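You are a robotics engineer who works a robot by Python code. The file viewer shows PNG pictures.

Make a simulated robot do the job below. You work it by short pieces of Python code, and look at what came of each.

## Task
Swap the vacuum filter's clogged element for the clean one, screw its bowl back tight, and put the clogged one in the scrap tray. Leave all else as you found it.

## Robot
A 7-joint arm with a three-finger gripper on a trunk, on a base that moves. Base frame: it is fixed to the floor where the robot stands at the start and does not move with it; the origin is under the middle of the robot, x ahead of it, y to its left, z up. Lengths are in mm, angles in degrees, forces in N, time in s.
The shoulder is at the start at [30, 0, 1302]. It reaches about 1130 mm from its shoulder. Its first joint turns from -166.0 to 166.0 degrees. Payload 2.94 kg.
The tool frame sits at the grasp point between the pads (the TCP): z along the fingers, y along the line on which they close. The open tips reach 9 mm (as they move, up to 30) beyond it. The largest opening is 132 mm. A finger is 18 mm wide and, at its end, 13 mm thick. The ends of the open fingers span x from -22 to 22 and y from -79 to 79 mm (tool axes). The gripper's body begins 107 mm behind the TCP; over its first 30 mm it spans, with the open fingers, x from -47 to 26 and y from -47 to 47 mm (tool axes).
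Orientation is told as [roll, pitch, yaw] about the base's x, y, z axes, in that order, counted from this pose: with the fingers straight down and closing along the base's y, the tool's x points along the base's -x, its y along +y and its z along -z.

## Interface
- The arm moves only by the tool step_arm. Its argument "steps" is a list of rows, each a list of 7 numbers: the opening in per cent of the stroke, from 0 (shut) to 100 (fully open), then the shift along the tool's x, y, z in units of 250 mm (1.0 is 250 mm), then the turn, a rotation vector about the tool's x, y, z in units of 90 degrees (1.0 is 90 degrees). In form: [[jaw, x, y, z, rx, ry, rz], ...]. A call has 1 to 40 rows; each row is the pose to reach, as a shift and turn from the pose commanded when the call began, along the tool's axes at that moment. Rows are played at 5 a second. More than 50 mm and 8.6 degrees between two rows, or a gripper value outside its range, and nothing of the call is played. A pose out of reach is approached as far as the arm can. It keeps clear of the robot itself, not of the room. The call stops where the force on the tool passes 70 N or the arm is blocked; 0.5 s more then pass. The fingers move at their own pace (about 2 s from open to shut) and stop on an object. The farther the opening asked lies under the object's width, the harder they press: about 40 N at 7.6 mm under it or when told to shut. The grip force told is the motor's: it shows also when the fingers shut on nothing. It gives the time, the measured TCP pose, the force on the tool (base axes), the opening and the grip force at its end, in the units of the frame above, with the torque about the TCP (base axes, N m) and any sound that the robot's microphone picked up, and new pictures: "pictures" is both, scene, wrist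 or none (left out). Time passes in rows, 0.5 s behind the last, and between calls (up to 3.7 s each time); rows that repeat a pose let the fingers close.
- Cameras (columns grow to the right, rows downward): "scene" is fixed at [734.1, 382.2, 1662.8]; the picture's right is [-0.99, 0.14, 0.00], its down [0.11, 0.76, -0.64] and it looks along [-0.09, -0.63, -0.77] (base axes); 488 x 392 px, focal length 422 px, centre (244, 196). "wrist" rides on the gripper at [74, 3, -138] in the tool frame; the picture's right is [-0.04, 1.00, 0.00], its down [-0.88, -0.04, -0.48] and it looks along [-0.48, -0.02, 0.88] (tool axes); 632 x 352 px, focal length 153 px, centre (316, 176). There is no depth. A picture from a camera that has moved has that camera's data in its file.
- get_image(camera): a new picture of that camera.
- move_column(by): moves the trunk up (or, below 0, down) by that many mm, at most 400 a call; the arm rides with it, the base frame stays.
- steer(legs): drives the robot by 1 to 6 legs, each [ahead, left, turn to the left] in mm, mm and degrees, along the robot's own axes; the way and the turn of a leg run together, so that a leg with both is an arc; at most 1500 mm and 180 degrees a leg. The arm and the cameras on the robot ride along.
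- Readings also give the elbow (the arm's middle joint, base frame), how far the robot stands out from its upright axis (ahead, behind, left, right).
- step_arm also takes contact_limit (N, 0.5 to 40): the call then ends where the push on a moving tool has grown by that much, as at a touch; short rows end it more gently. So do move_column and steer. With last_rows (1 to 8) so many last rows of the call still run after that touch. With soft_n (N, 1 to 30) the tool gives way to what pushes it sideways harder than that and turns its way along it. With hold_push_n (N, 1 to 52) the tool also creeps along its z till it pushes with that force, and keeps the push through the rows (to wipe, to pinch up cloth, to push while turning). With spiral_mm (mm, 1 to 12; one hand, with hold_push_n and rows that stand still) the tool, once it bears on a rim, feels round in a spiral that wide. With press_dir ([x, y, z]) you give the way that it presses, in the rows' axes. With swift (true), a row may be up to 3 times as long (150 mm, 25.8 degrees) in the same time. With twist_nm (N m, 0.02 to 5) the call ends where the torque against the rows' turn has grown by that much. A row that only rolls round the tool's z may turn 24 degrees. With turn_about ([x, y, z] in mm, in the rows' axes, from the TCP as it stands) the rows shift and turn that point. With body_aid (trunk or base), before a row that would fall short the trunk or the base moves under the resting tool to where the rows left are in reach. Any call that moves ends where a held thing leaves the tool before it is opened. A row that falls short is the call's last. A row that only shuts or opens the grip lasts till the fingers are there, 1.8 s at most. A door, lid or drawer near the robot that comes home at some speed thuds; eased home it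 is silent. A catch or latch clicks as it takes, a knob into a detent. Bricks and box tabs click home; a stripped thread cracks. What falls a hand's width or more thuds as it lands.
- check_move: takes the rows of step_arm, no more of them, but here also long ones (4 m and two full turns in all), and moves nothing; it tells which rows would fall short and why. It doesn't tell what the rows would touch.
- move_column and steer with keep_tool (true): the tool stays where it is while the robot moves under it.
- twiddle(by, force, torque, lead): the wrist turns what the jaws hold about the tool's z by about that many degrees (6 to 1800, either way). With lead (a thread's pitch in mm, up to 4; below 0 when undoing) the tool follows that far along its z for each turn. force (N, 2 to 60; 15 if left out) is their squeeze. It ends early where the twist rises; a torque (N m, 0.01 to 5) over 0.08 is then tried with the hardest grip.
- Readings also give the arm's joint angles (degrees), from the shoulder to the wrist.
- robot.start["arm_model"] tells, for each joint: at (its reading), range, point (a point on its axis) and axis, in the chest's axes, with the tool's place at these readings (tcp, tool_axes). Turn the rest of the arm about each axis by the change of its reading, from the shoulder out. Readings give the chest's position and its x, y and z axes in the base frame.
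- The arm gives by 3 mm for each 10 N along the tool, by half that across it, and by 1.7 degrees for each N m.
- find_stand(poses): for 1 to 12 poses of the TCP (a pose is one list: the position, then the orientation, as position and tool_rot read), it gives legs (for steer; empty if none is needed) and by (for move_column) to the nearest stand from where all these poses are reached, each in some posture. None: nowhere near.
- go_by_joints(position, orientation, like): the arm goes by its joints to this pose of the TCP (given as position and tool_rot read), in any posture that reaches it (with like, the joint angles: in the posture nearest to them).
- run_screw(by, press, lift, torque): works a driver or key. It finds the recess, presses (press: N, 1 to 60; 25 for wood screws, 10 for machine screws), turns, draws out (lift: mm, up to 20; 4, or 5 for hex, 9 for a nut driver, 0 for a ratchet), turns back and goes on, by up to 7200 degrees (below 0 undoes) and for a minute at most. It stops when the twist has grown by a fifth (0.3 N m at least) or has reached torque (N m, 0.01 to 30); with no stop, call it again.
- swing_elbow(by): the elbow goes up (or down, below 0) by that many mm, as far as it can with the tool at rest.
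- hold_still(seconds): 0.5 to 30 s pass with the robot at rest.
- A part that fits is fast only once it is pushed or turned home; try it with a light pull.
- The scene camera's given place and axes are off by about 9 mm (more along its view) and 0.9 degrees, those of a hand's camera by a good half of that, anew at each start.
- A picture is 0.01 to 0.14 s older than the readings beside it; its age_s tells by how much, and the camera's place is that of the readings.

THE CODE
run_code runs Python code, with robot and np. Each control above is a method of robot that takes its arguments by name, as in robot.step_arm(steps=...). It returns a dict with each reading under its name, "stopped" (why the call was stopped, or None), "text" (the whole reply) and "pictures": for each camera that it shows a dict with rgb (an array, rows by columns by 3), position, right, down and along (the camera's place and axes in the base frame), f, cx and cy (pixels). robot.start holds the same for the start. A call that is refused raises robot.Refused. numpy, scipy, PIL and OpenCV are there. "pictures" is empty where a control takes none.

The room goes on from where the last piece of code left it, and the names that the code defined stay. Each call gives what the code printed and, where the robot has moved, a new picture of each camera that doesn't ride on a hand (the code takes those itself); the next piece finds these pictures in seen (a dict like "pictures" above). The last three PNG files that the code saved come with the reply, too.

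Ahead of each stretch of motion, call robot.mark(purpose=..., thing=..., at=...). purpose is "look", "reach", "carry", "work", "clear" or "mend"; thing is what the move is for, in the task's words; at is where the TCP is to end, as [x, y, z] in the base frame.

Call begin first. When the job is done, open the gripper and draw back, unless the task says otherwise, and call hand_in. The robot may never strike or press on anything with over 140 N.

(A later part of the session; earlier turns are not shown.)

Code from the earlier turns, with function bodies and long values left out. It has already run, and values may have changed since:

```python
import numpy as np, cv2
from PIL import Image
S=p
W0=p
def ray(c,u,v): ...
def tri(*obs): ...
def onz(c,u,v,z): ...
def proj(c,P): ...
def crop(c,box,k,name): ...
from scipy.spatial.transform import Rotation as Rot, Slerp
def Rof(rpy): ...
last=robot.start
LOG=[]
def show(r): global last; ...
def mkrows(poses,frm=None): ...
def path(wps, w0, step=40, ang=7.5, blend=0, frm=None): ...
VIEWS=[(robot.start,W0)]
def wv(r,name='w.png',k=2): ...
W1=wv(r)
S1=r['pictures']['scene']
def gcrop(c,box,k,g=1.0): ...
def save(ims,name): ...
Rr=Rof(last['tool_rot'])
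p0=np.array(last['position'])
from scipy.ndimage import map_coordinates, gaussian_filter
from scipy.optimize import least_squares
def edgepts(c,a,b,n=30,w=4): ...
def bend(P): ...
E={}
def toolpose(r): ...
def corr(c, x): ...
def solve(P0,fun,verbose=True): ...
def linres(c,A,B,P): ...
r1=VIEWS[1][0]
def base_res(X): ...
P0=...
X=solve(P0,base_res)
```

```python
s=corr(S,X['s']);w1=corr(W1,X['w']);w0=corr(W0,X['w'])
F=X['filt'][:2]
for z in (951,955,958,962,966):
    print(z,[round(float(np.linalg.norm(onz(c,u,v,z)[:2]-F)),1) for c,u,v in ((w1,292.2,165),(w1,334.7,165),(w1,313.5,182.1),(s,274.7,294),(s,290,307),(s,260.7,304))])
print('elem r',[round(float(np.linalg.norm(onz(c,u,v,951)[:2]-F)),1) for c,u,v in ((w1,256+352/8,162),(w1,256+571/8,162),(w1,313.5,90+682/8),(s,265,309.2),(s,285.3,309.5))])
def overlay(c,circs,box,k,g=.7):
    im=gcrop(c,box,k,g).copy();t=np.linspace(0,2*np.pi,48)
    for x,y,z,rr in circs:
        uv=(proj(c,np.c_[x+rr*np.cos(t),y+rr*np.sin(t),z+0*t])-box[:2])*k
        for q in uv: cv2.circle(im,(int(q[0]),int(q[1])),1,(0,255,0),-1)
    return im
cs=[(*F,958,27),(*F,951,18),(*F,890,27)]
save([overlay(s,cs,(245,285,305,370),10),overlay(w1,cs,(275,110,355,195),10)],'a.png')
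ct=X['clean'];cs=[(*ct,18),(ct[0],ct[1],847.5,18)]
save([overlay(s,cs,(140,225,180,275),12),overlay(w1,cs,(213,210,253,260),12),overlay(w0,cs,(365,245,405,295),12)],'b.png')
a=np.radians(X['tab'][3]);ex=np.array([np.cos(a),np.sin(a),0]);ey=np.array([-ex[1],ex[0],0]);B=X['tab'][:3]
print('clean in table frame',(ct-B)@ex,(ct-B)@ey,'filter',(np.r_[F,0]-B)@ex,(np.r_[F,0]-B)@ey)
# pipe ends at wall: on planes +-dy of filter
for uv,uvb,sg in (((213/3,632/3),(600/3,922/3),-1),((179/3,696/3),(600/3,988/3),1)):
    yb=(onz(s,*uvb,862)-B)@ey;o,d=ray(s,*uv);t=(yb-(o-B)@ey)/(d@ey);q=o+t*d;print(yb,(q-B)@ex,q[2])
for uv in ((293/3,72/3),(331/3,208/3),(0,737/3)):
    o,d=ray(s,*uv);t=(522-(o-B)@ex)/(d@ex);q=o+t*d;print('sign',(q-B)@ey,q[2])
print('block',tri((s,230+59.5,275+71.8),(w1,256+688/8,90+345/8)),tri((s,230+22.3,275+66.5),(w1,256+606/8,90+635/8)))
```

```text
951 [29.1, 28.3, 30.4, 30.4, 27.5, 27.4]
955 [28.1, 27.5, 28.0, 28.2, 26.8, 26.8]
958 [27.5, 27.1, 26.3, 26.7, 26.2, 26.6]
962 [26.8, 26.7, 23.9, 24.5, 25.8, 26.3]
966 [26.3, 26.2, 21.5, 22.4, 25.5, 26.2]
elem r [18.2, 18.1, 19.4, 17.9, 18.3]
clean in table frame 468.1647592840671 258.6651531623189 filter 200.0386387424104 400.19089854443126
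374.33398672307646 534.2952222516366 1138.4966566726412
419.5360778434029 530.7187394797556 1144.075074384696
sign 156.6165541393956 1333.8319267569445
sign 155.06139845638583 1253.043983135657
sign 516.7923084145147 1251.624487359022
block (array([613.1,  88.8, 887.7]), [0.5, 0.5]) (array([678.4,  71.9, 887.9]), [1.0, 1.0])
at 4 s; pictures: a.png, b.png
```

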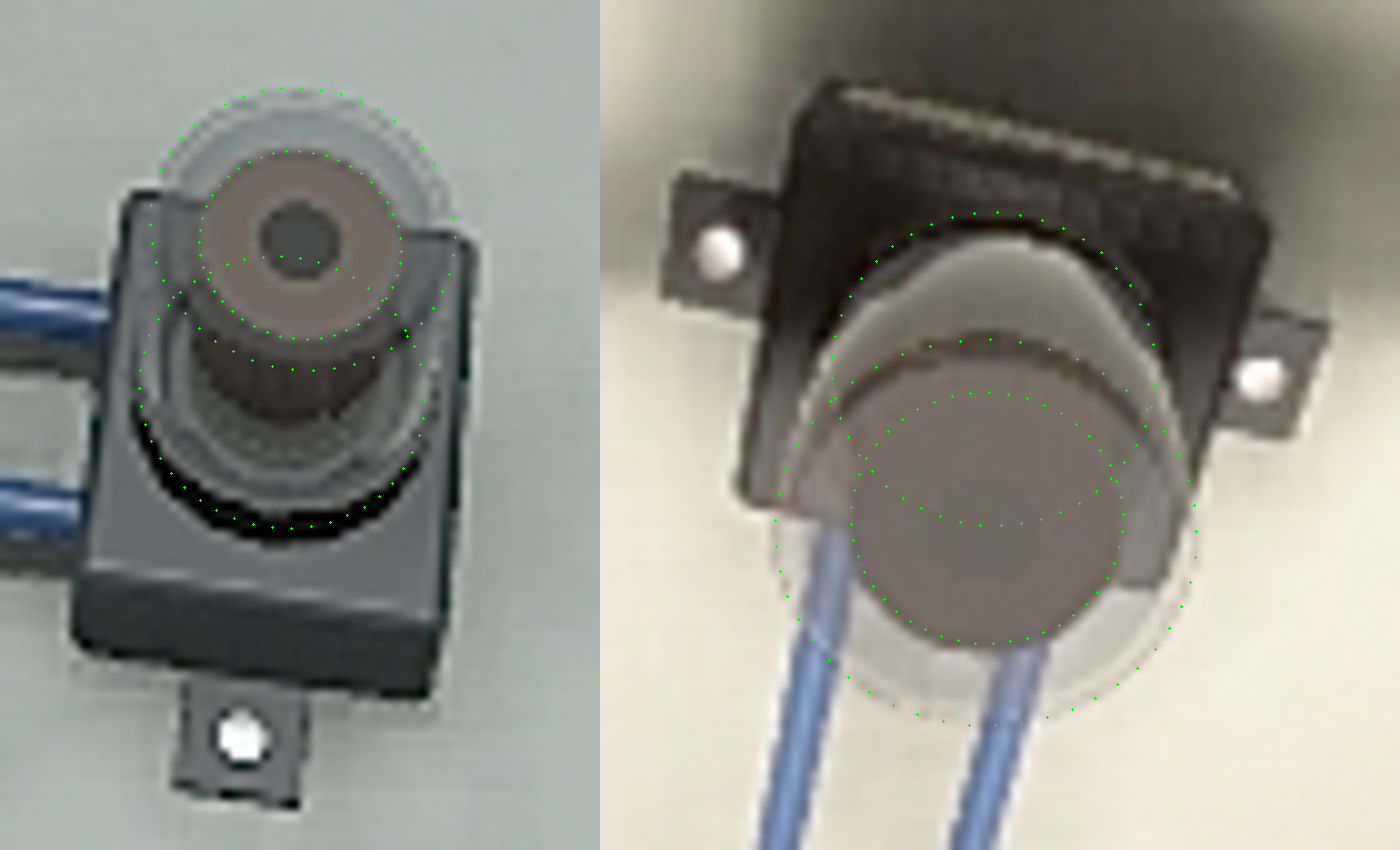

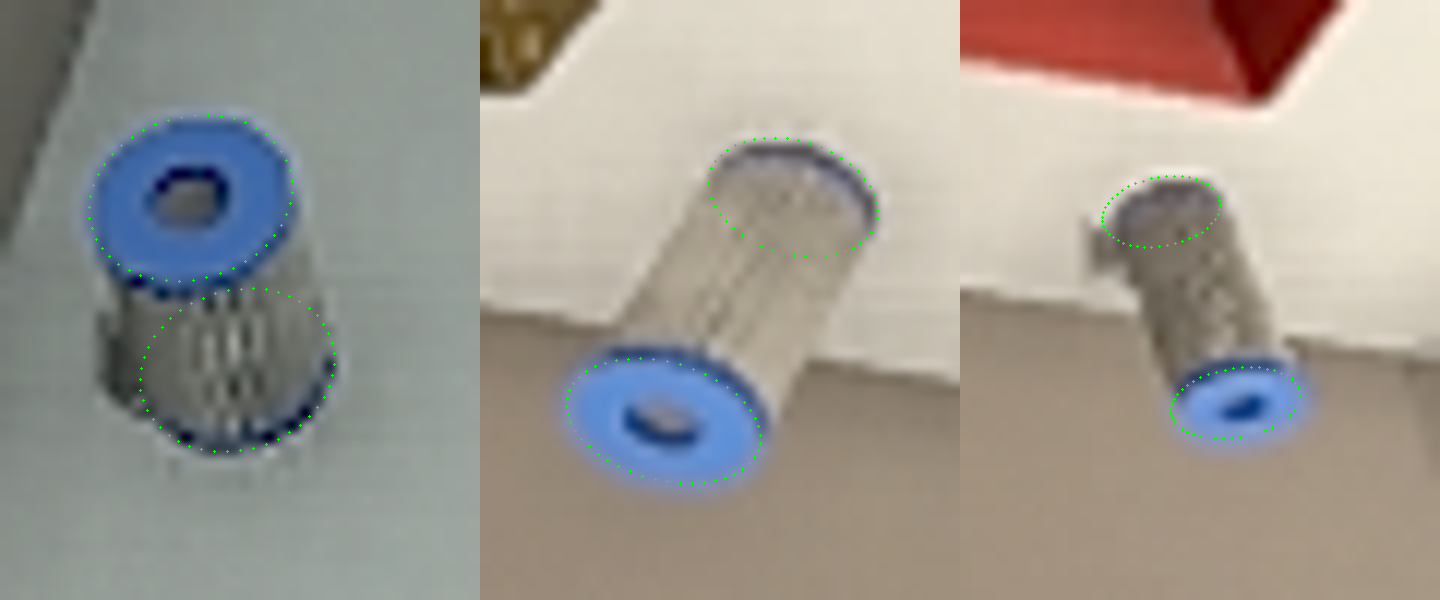

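```python
robot.mark(purpose='reach',thing="vacuum filter's bowl",at=[635.3,43.1,944])
rows=path([([635.3,43.1,985],[0,0,0],100),([635.3,43.1,944],[0,0,0],74)],132,step=18,blend=.7)
r=show(robot.step_arm(steps=rows,pictures='both'))
W2=wv(r);S2=r['pictures']['scene']
cs=[(*F,958,27),(*F,951,18)]
save([overlay(corr(W2,X['w']),cs,(246,120,386,260),7)],'a.png')
```

```text
{'stopped': None, 'time_s': 6.2, 'position': [637.1, 42.6, 944.8], 'tool_rot': [0.0, 0.4, 0.0], 'wrist_force': [-0.3, 1.0, 0.1], 'moment': [-0.03, 0.03, -0.01], 'grip_width': 74.0, 'gripper_force': 0.1, 'joint angles': [-4.0, 33.2, 32.9, 81.0, 0.1, 32.9, 3.9]}
["joints allow a turn about the tool's z of: [160.0, -170.0]"]
at 6 s; pictures: scene, w.png, a.png
```

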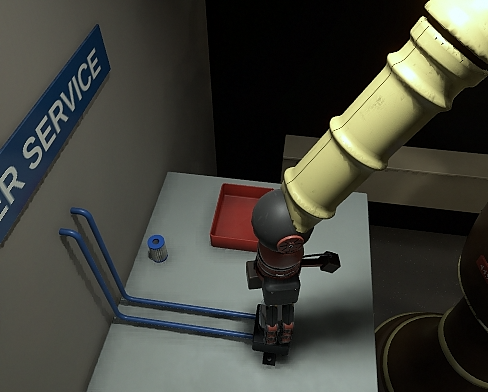

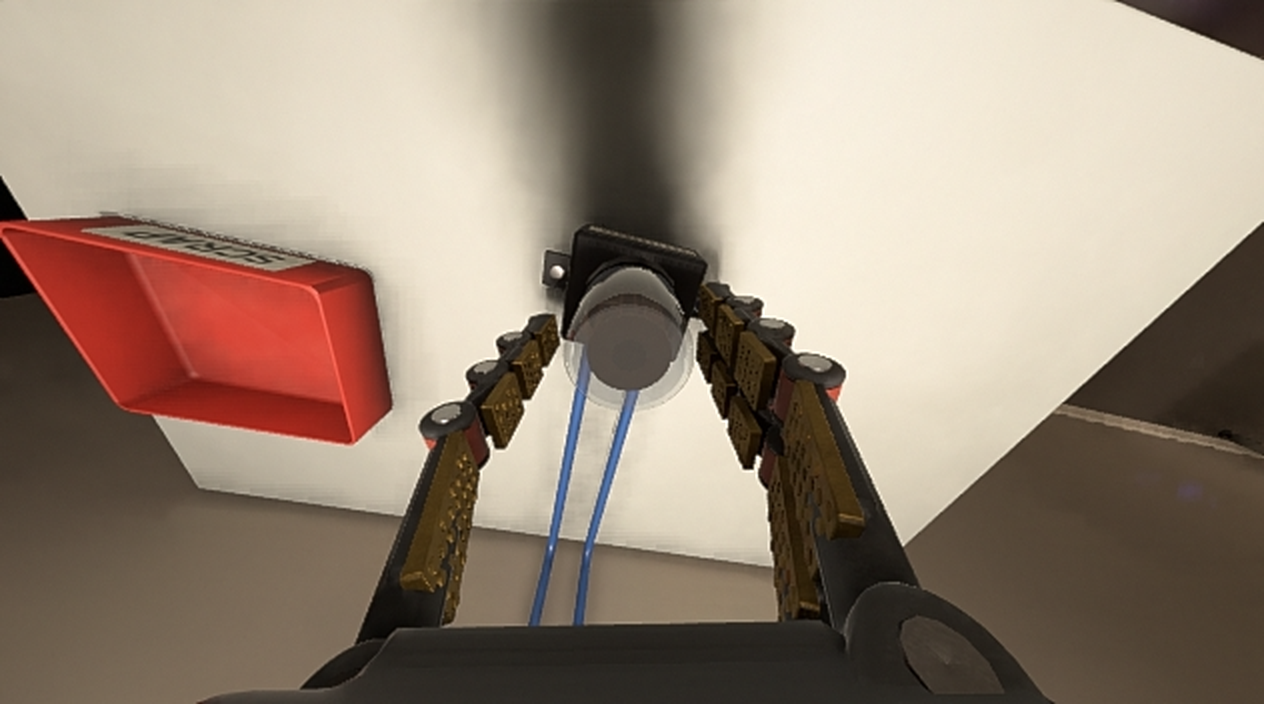

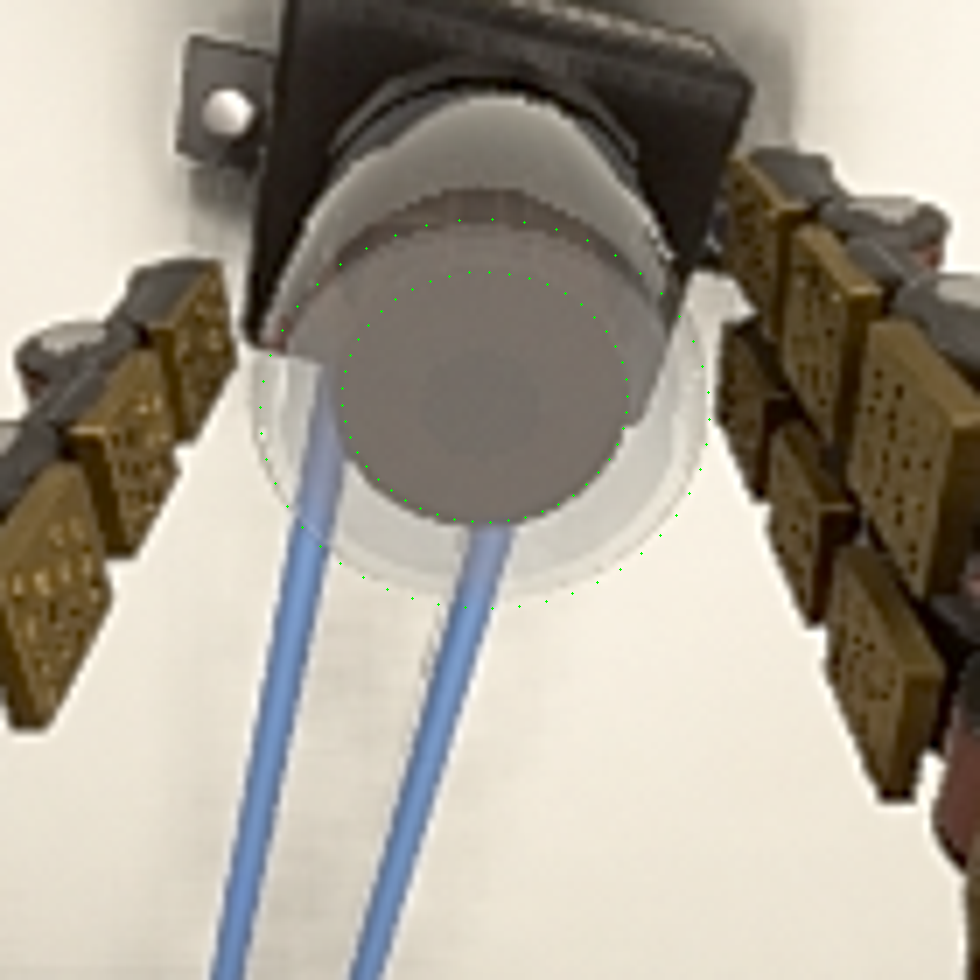

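```python
CMD=(np.array([636.9,42.9,944.9]),Rof([0.15,0.2,0.05]))
def go(wps,w0,hold=0,pictures='both',step=40,ang=7.5,blend=0,tail=(),**kw):
    global CMD
    rows=path(wps,w0,step=step,ang=ang,blend=blend,frm=CMD)
    for w in tail: rows.append([w/132*100]+rows[-1][1:])
    rows+= [rows[-1]]*hold
    r=show(robot.step_arm(steps=rows,pictures=pictures,**kw))
    CMD=toolpose(r) if r['stopped'] else (np.array(wps[-1][0],float),Rof(wps[-1][1]))
    return r
robot.mark(purpose='reach',thing="vacuum filter's bowl",at=[635.1,42.9,944])
T=([635.1,42.9,944],Rof([0,0,0]))
r=show(robot.step_arm(steps=mkrows([(*T,62),(*T,49)],CMD),pictures='both'));CMD=(np.array(T[0]),T[1])
W3=wv(r)
save([overlay(corr(W3,X['w']),cs,(246,120,386,260),7)],'a.png')
```

```text
{'stopped': None, 'time_s': 7.8, 'position': [634.7, 44.1, 944.5], 'tool_rot': [-0.1, -0.1, -0.1], 'wrist_force': [0.8, 3.8, -0.2], 'moment': [0.07, -0.03, 0.05], 'grip_width': 53.2, 'gripper_force': 19.1, 'joint angles': [-4.0, 32.8, 33.2, 81.5, -0.1, 32.1, 4.2]}
["joints allow a turn about the tool's z of: [160.0, -170.0]"]
at 8 s; pictures: scene, w.png, a.png
```

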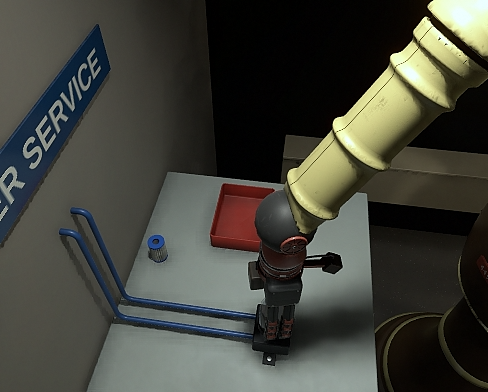

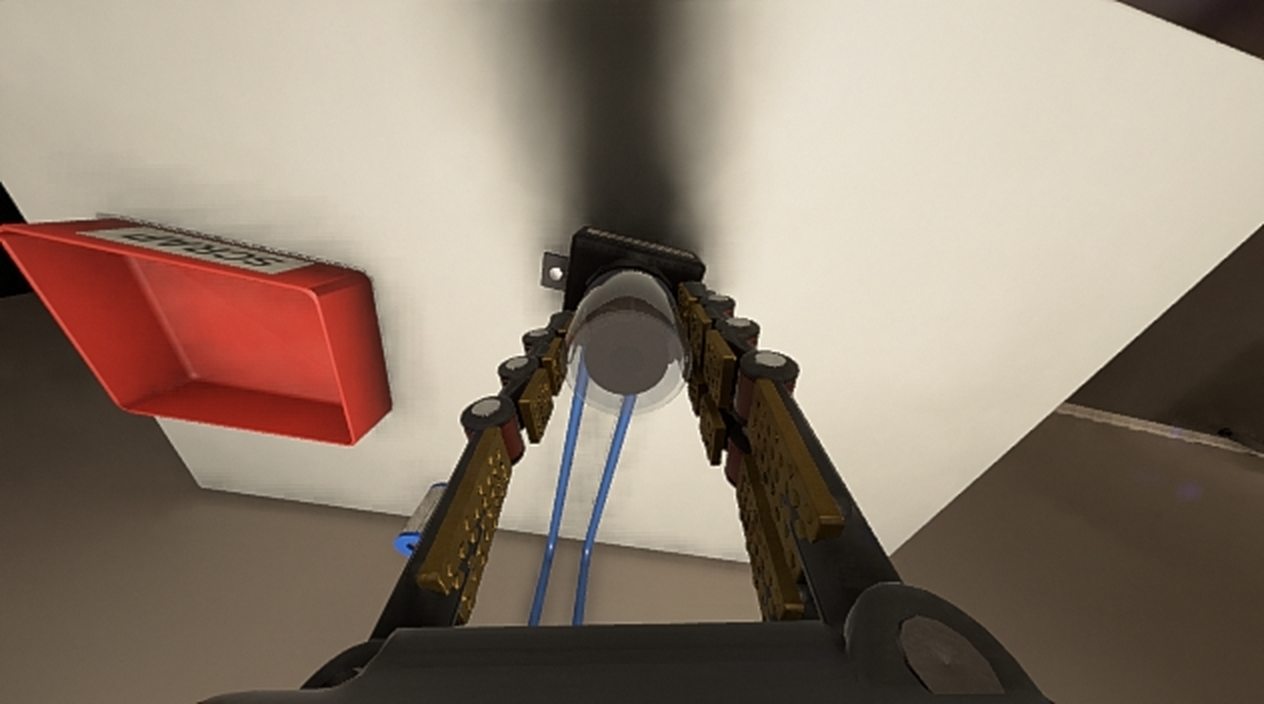

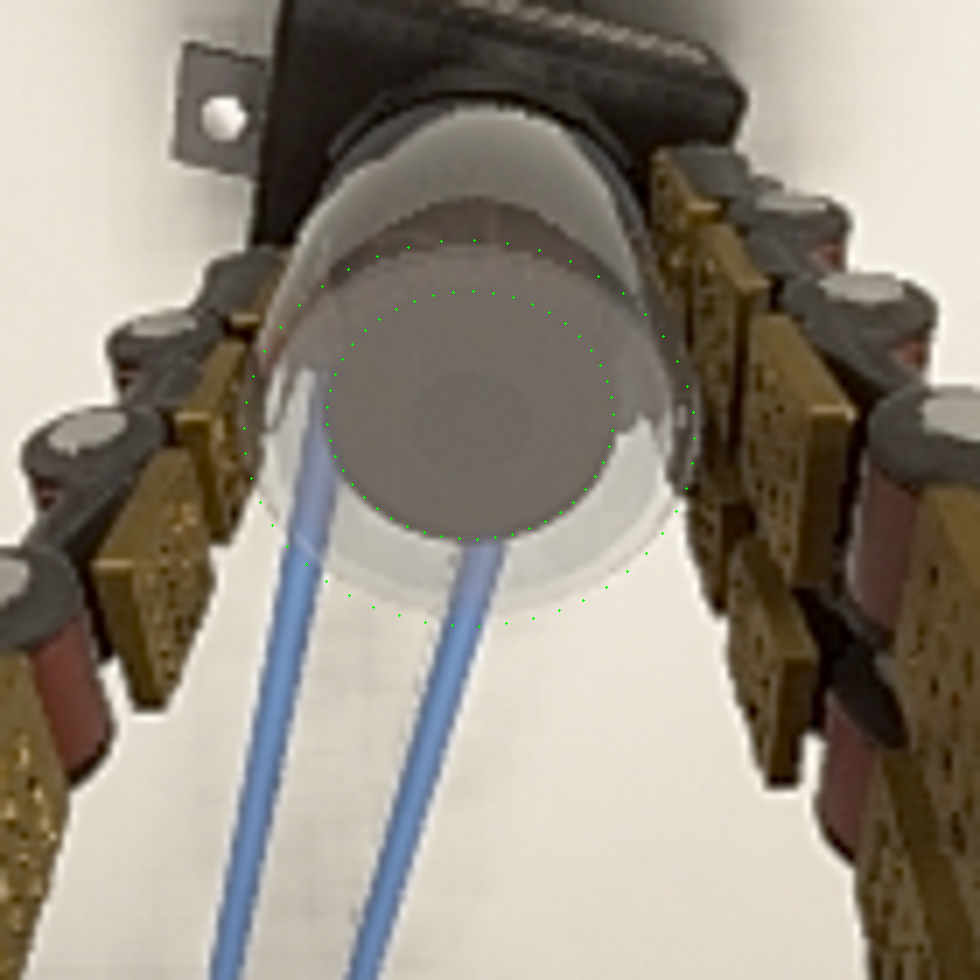

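```python
robot.mark(purpose='work',thing="vacuum filter's bowl",at=[635.1,43.2,950])
r=show(robot.twiddle(by=-900,force=30,torque=2.0,lead=-3))
W4=wv(r)
save([overlay(corr(W4,X['w']),cs,(246,110,386,250),7)],'a.png')
```

```text
{'stopped': None, 'time_s': 48.1, 'position': [634.0, 44.4, 954.0], 'tool_rot': [-0.5, -0.3, 0.7], 'wrist_force': [-0.9, 0.2, 0.2], 'moment': [-0.02, -0.01, -0.01], 'grip_width': 67.1, 'gripper_force': 0.1, 'joint angles': [-4.3, 30.6, 35.4, 80.4, -0.8, 33.1, 4.3]}
['mean force: [0.6, 0.24, -2.24]', 'fingers rolled: -900.0', 'strokes: 7']
at 48 s; pictures: scene, w.png, a.png
```

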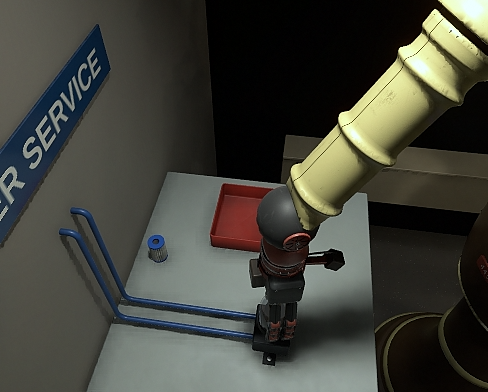

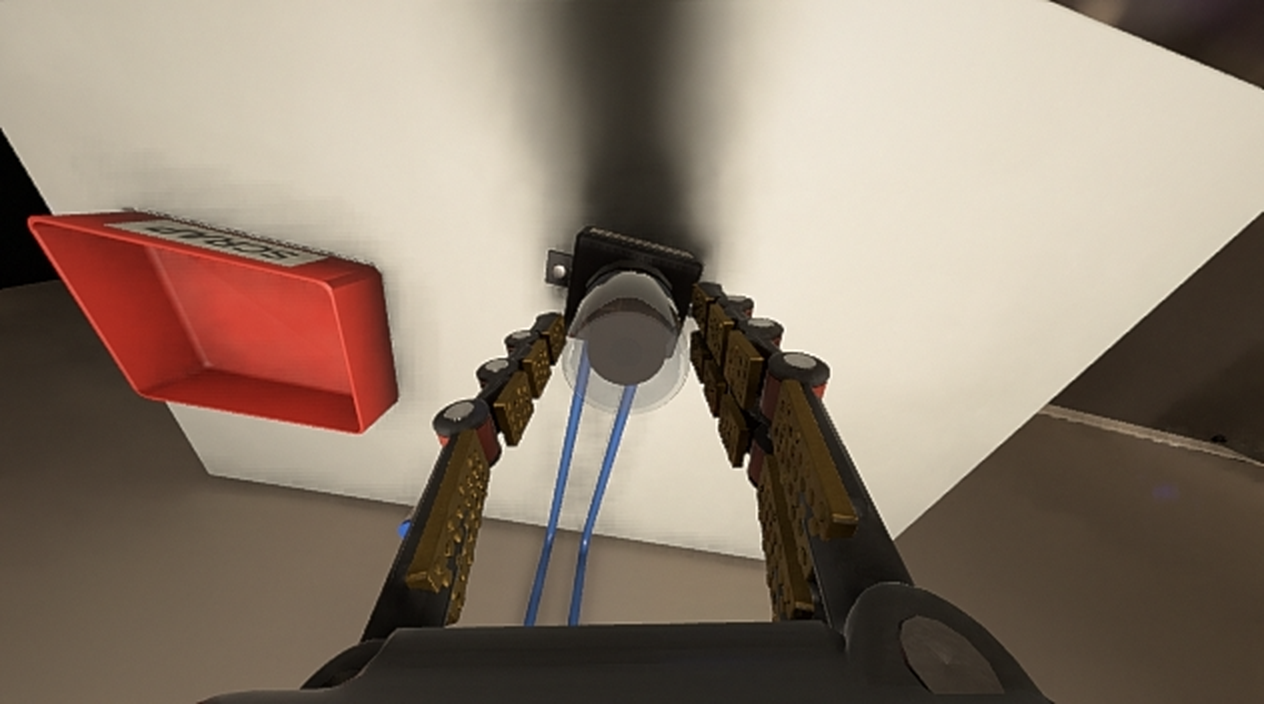

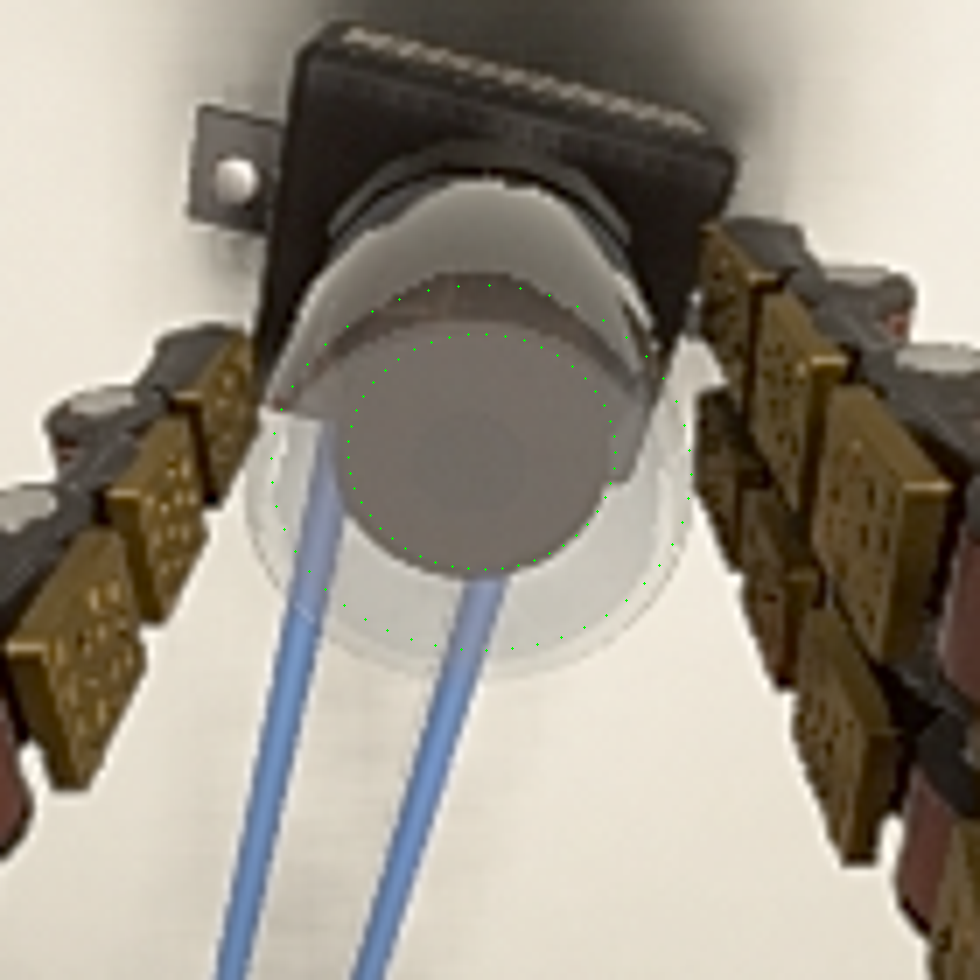

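```python
S4=seen['scene'];S3=LOG[-2]['pictures']['scene']
print(LOG[-1]['text'])
save([gcrop(c,(245,285,305,370),8,.5) for c in (S1,S3,S4)],'a.png')
save([gcrop(c,(272,110,356,215),8,.6) for c in (W3,W4)],'b.png')
```

```text
time_s: 48.1
position: [634.0, 44.4, 954.0]
tool_rot: [-0.5, -0.3, 0.7]
wrist_force: [-0.9, 0.2, 0.2]
mean force: [0.6, 0.24, -2.24]
moment: [-0.02, -0.01, -0.01]
grip_width: 67.1
gripper_force: 0.1
joint angles: [-4.3, 30.6, 35.4, 80.4, -0.8, 33.1, 4.3]
elbow: [365.1, 22.4, 1548.7]
trunk travel left (down, up): [-366.0, 174.0]
robot x, y, heading: [0.7, 1.6, 0.4]
stands out: [689.0, 270.0, 277.0, 270.0]
chest position: [6.2, 1.5, 1300.9]
chest axes: [[1.0, 0.0, -0.0055], [0.0, 1.0, -0.0013], [0.0055, 0.0013, 1.0]]
fingers rolled: -900.0
strokes: 7
at 48 s; pictures: a.png, b.png
```

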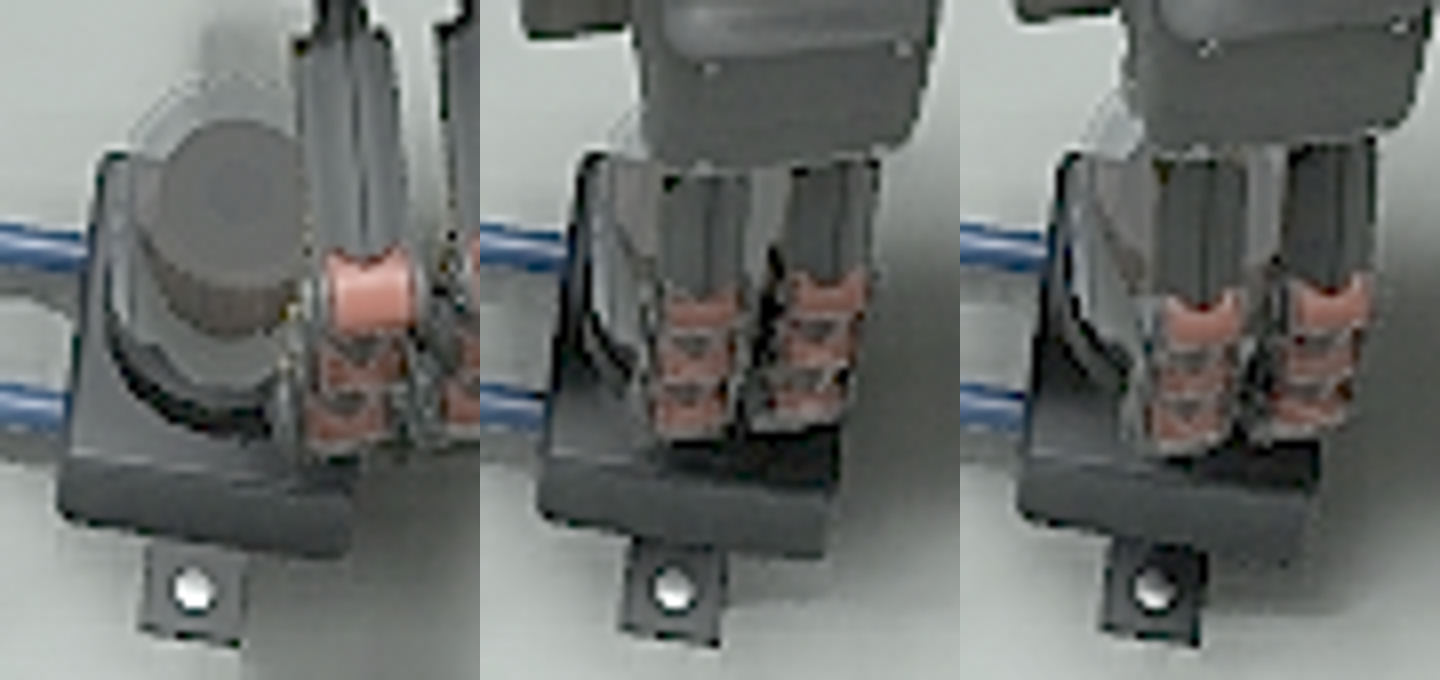

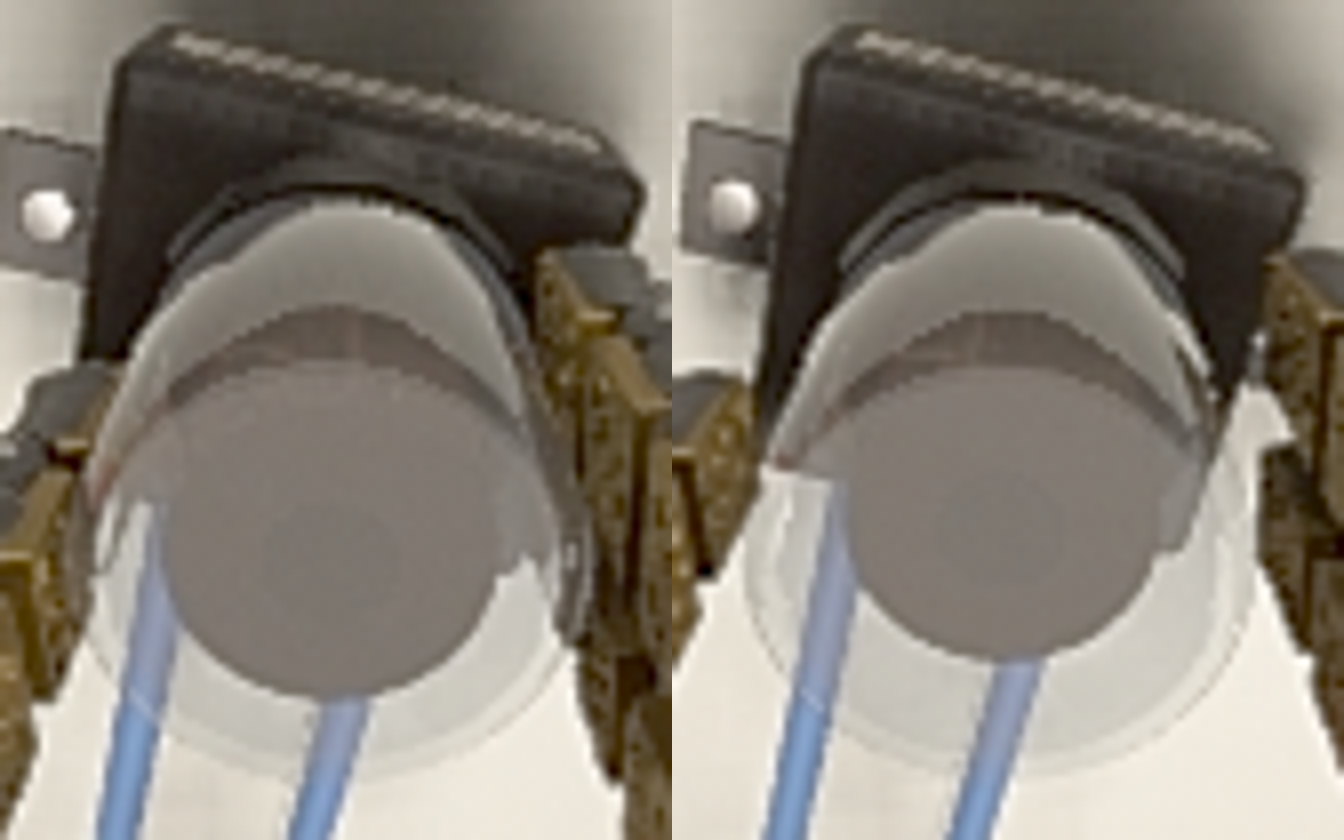

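```python
robot.mark(purpose='work',thing="vacuum filter's bowl",at=[635,43.5,958])
r=show(robot.twiddle(by=-390,force=25,torque=1.0,lead=-3))
W5=wv(r)
save([gcrop(c,(272,110,356,215),8,.6) for c in (W4,W5)],'b.png')
```

```text
{'stopped': 'it has come off its thread and is still held', 'time_s': 61.6, 'position': [635.5, 43.5, 962.0], 'tool_rot': [-0.6, -0.1, 150.5], 'wrist_force': [0.7, -0.1, -1.3], 'moment': [-0.01, 0.03, 0.02], 'grip_width': 53.0, 'gripper_force': 38.0, 'joint angles': [-3.8, 30.0, 35.0, 81.0, 1.1, 33.5, -147.5]}
['fingers rolled: -330.0', 'strokes: 3', 'stopped: it has come off its thread and is still held']
at 62 s; pictures: scene, w.png, b.png
```

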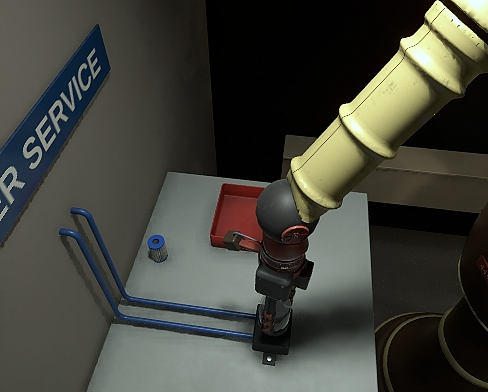

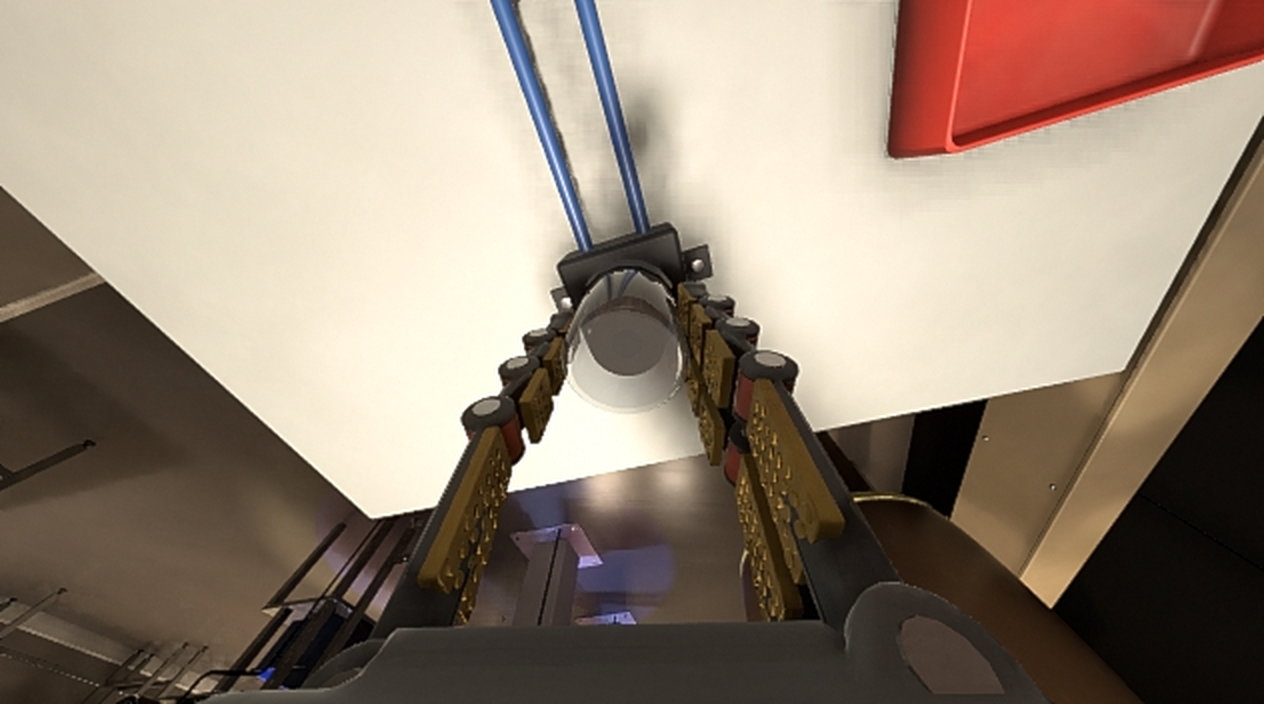

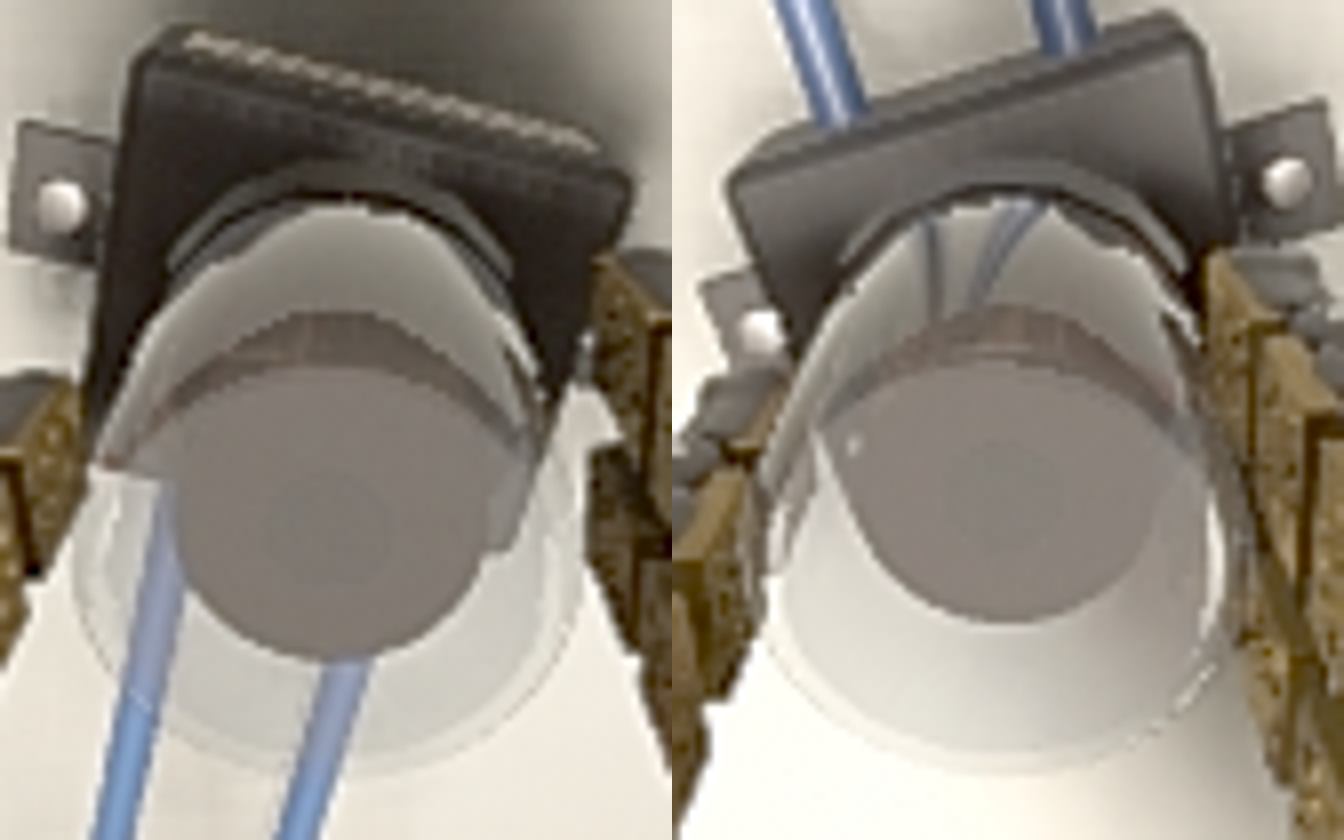

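```python
CMD=(np.array([635.3,43.5,962.0]),Rof([-0.3,-0.05,150.4]))
BP=np.array([520.,70.])
robot.mark(purpose='carry',thing="vacuum filter's bowl",at=[*BP,900])
r=go([([635.2,43.3,1040],[0,0,150],45),([*BP,1035],[0,0,115],45),([*BP,918],[0,0,90],45)],45,step=25,blend=.7)
W6=wv(r);S6=r['pictures']['scene']
save([gcrop(S6,(240,270,360,380),8,.6)],'a.png')
```

```text
{'stopped': None, 'time_s': 65.0, 'position': [519.8, 72.9, 932.6], 'tool_rot': [-0.5, -0.3, 90.5], 'wrist_force': [-6.2, -1.5, 38.2], 'moment': [-0.06, 0.08, 0.31], 'grip_width': 53.0, 'gripper_force': 38.8, 'joint angles': [-8.1, 21.6, 42.9, 93.9, 0.7, 21.1, -83.0]}
["joints allow a turn about the tool's z of: [250.0, -90.0]"]
at 65 s; pictures: scene, w.png, a.png
```

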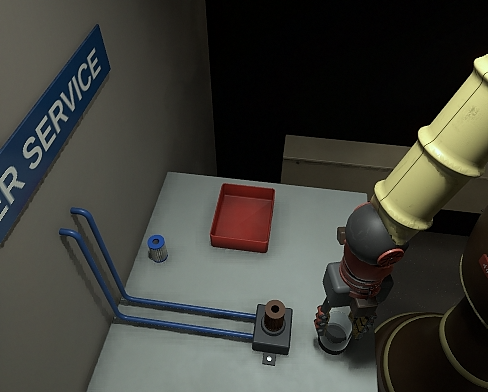

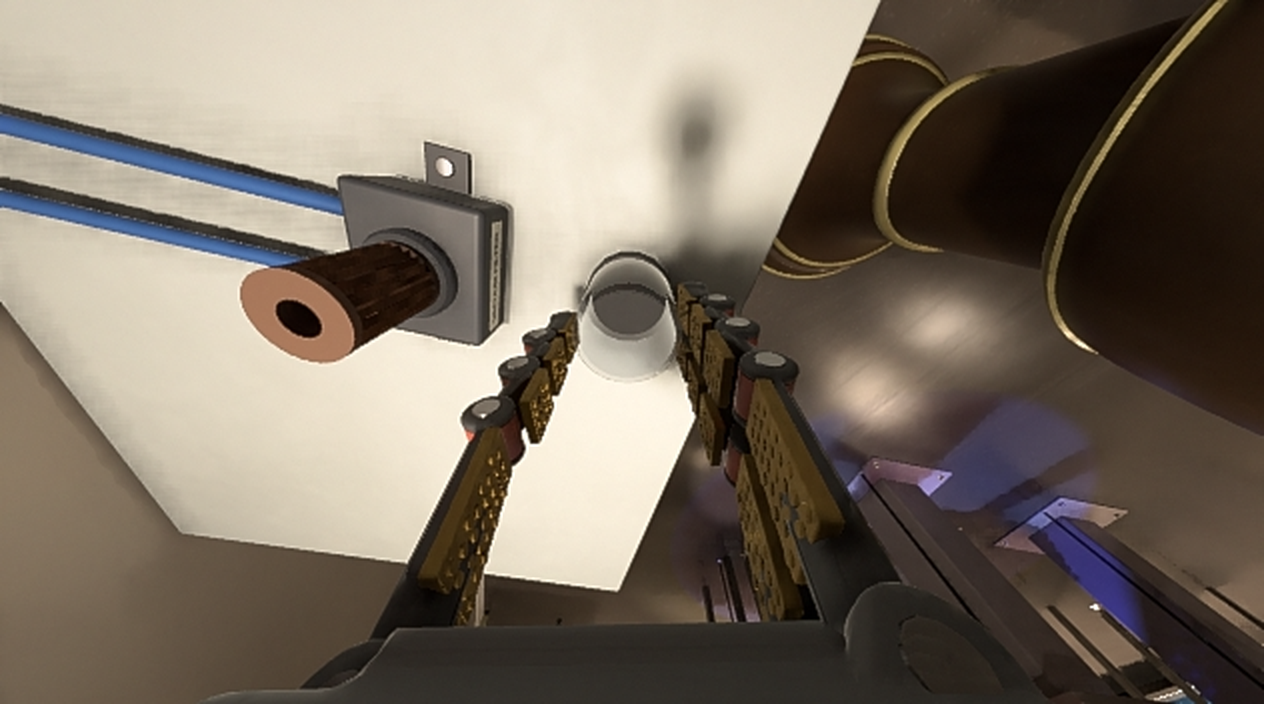

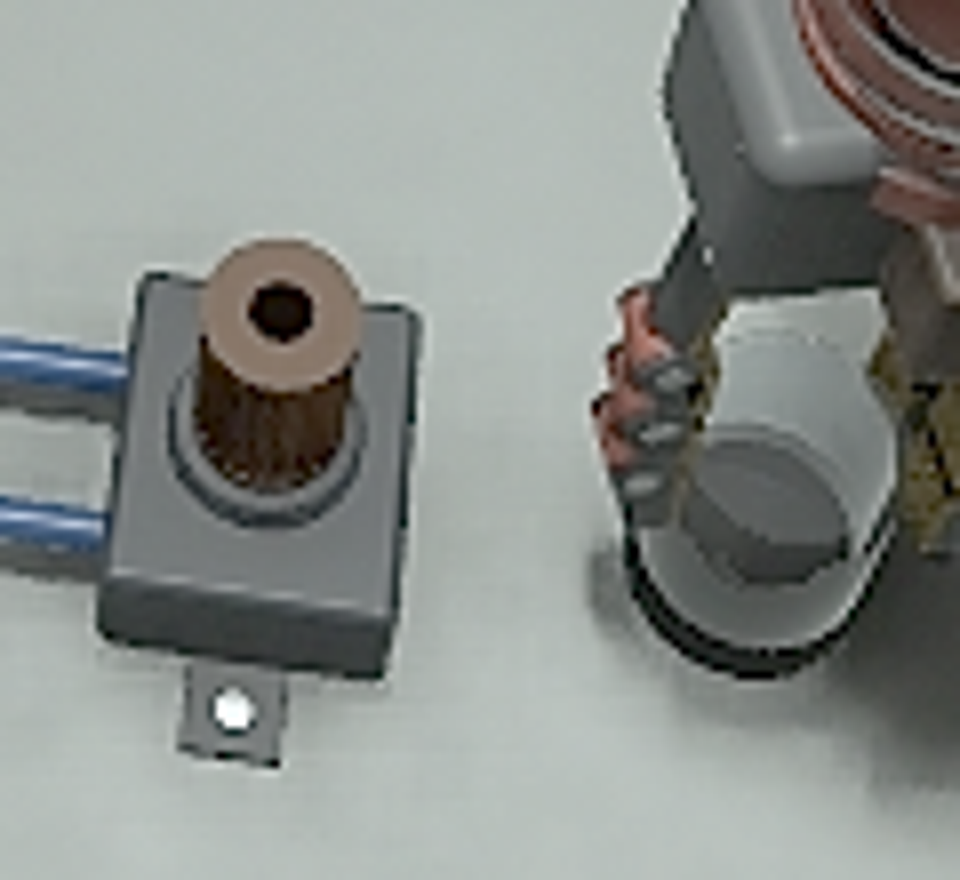

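```python
print(LOG[-1]['text'])
c6=[(519.8,72.9,915,26.7),(519.8,72.9,848,26.7),(*F,951,18),(*F,888,22.5),(*F,900,22.5)]
save([overlay(corr(W6,X['w']),c6,(270,110,360,205),10)],'a.png')
save([overlay(corr(W6,X['w']),c6,(110,60,270,195),8)],'b.png')
save([overlay(corr(S6,X['s']),c6,(245,285,365,375),10)],'c.png')
```

```text
time_s: 65.0
position: [519.8, 72.9, 932.6]
tool_rot: [-0.5, -0.3, 90.5]
wrist_force: [-6.2, -1.5, 38.2]
moment: [-0.06, 0.08, 0.31]
grip_width: 53.0
gripper_force: 38.8
joint angles: [-8.1, 21.6, 42.9, 93.9, 0.7, 21.1, -83.0]
elbow: [328.9, 41.7, 1567.4]
joints allow a turn about the tool's z of: [250.0, -90.0]
trunk travel left (down, up): [-366.0, 174.0]
robot x, y, heading: [0.6, 1.6, 0.4]
stands out: [573.0, 270.0, 276.0, 270.0]
chest position: [-1.0, 1.0, 1302.2]
chest axes: [[1.0, 0.0001, 0.0002], [-0.0001, 1.0, -0.0008], [-0.0002, 0.0008, 1.0]]
at 65 s; pictures: a.png, b.png, c.png
```

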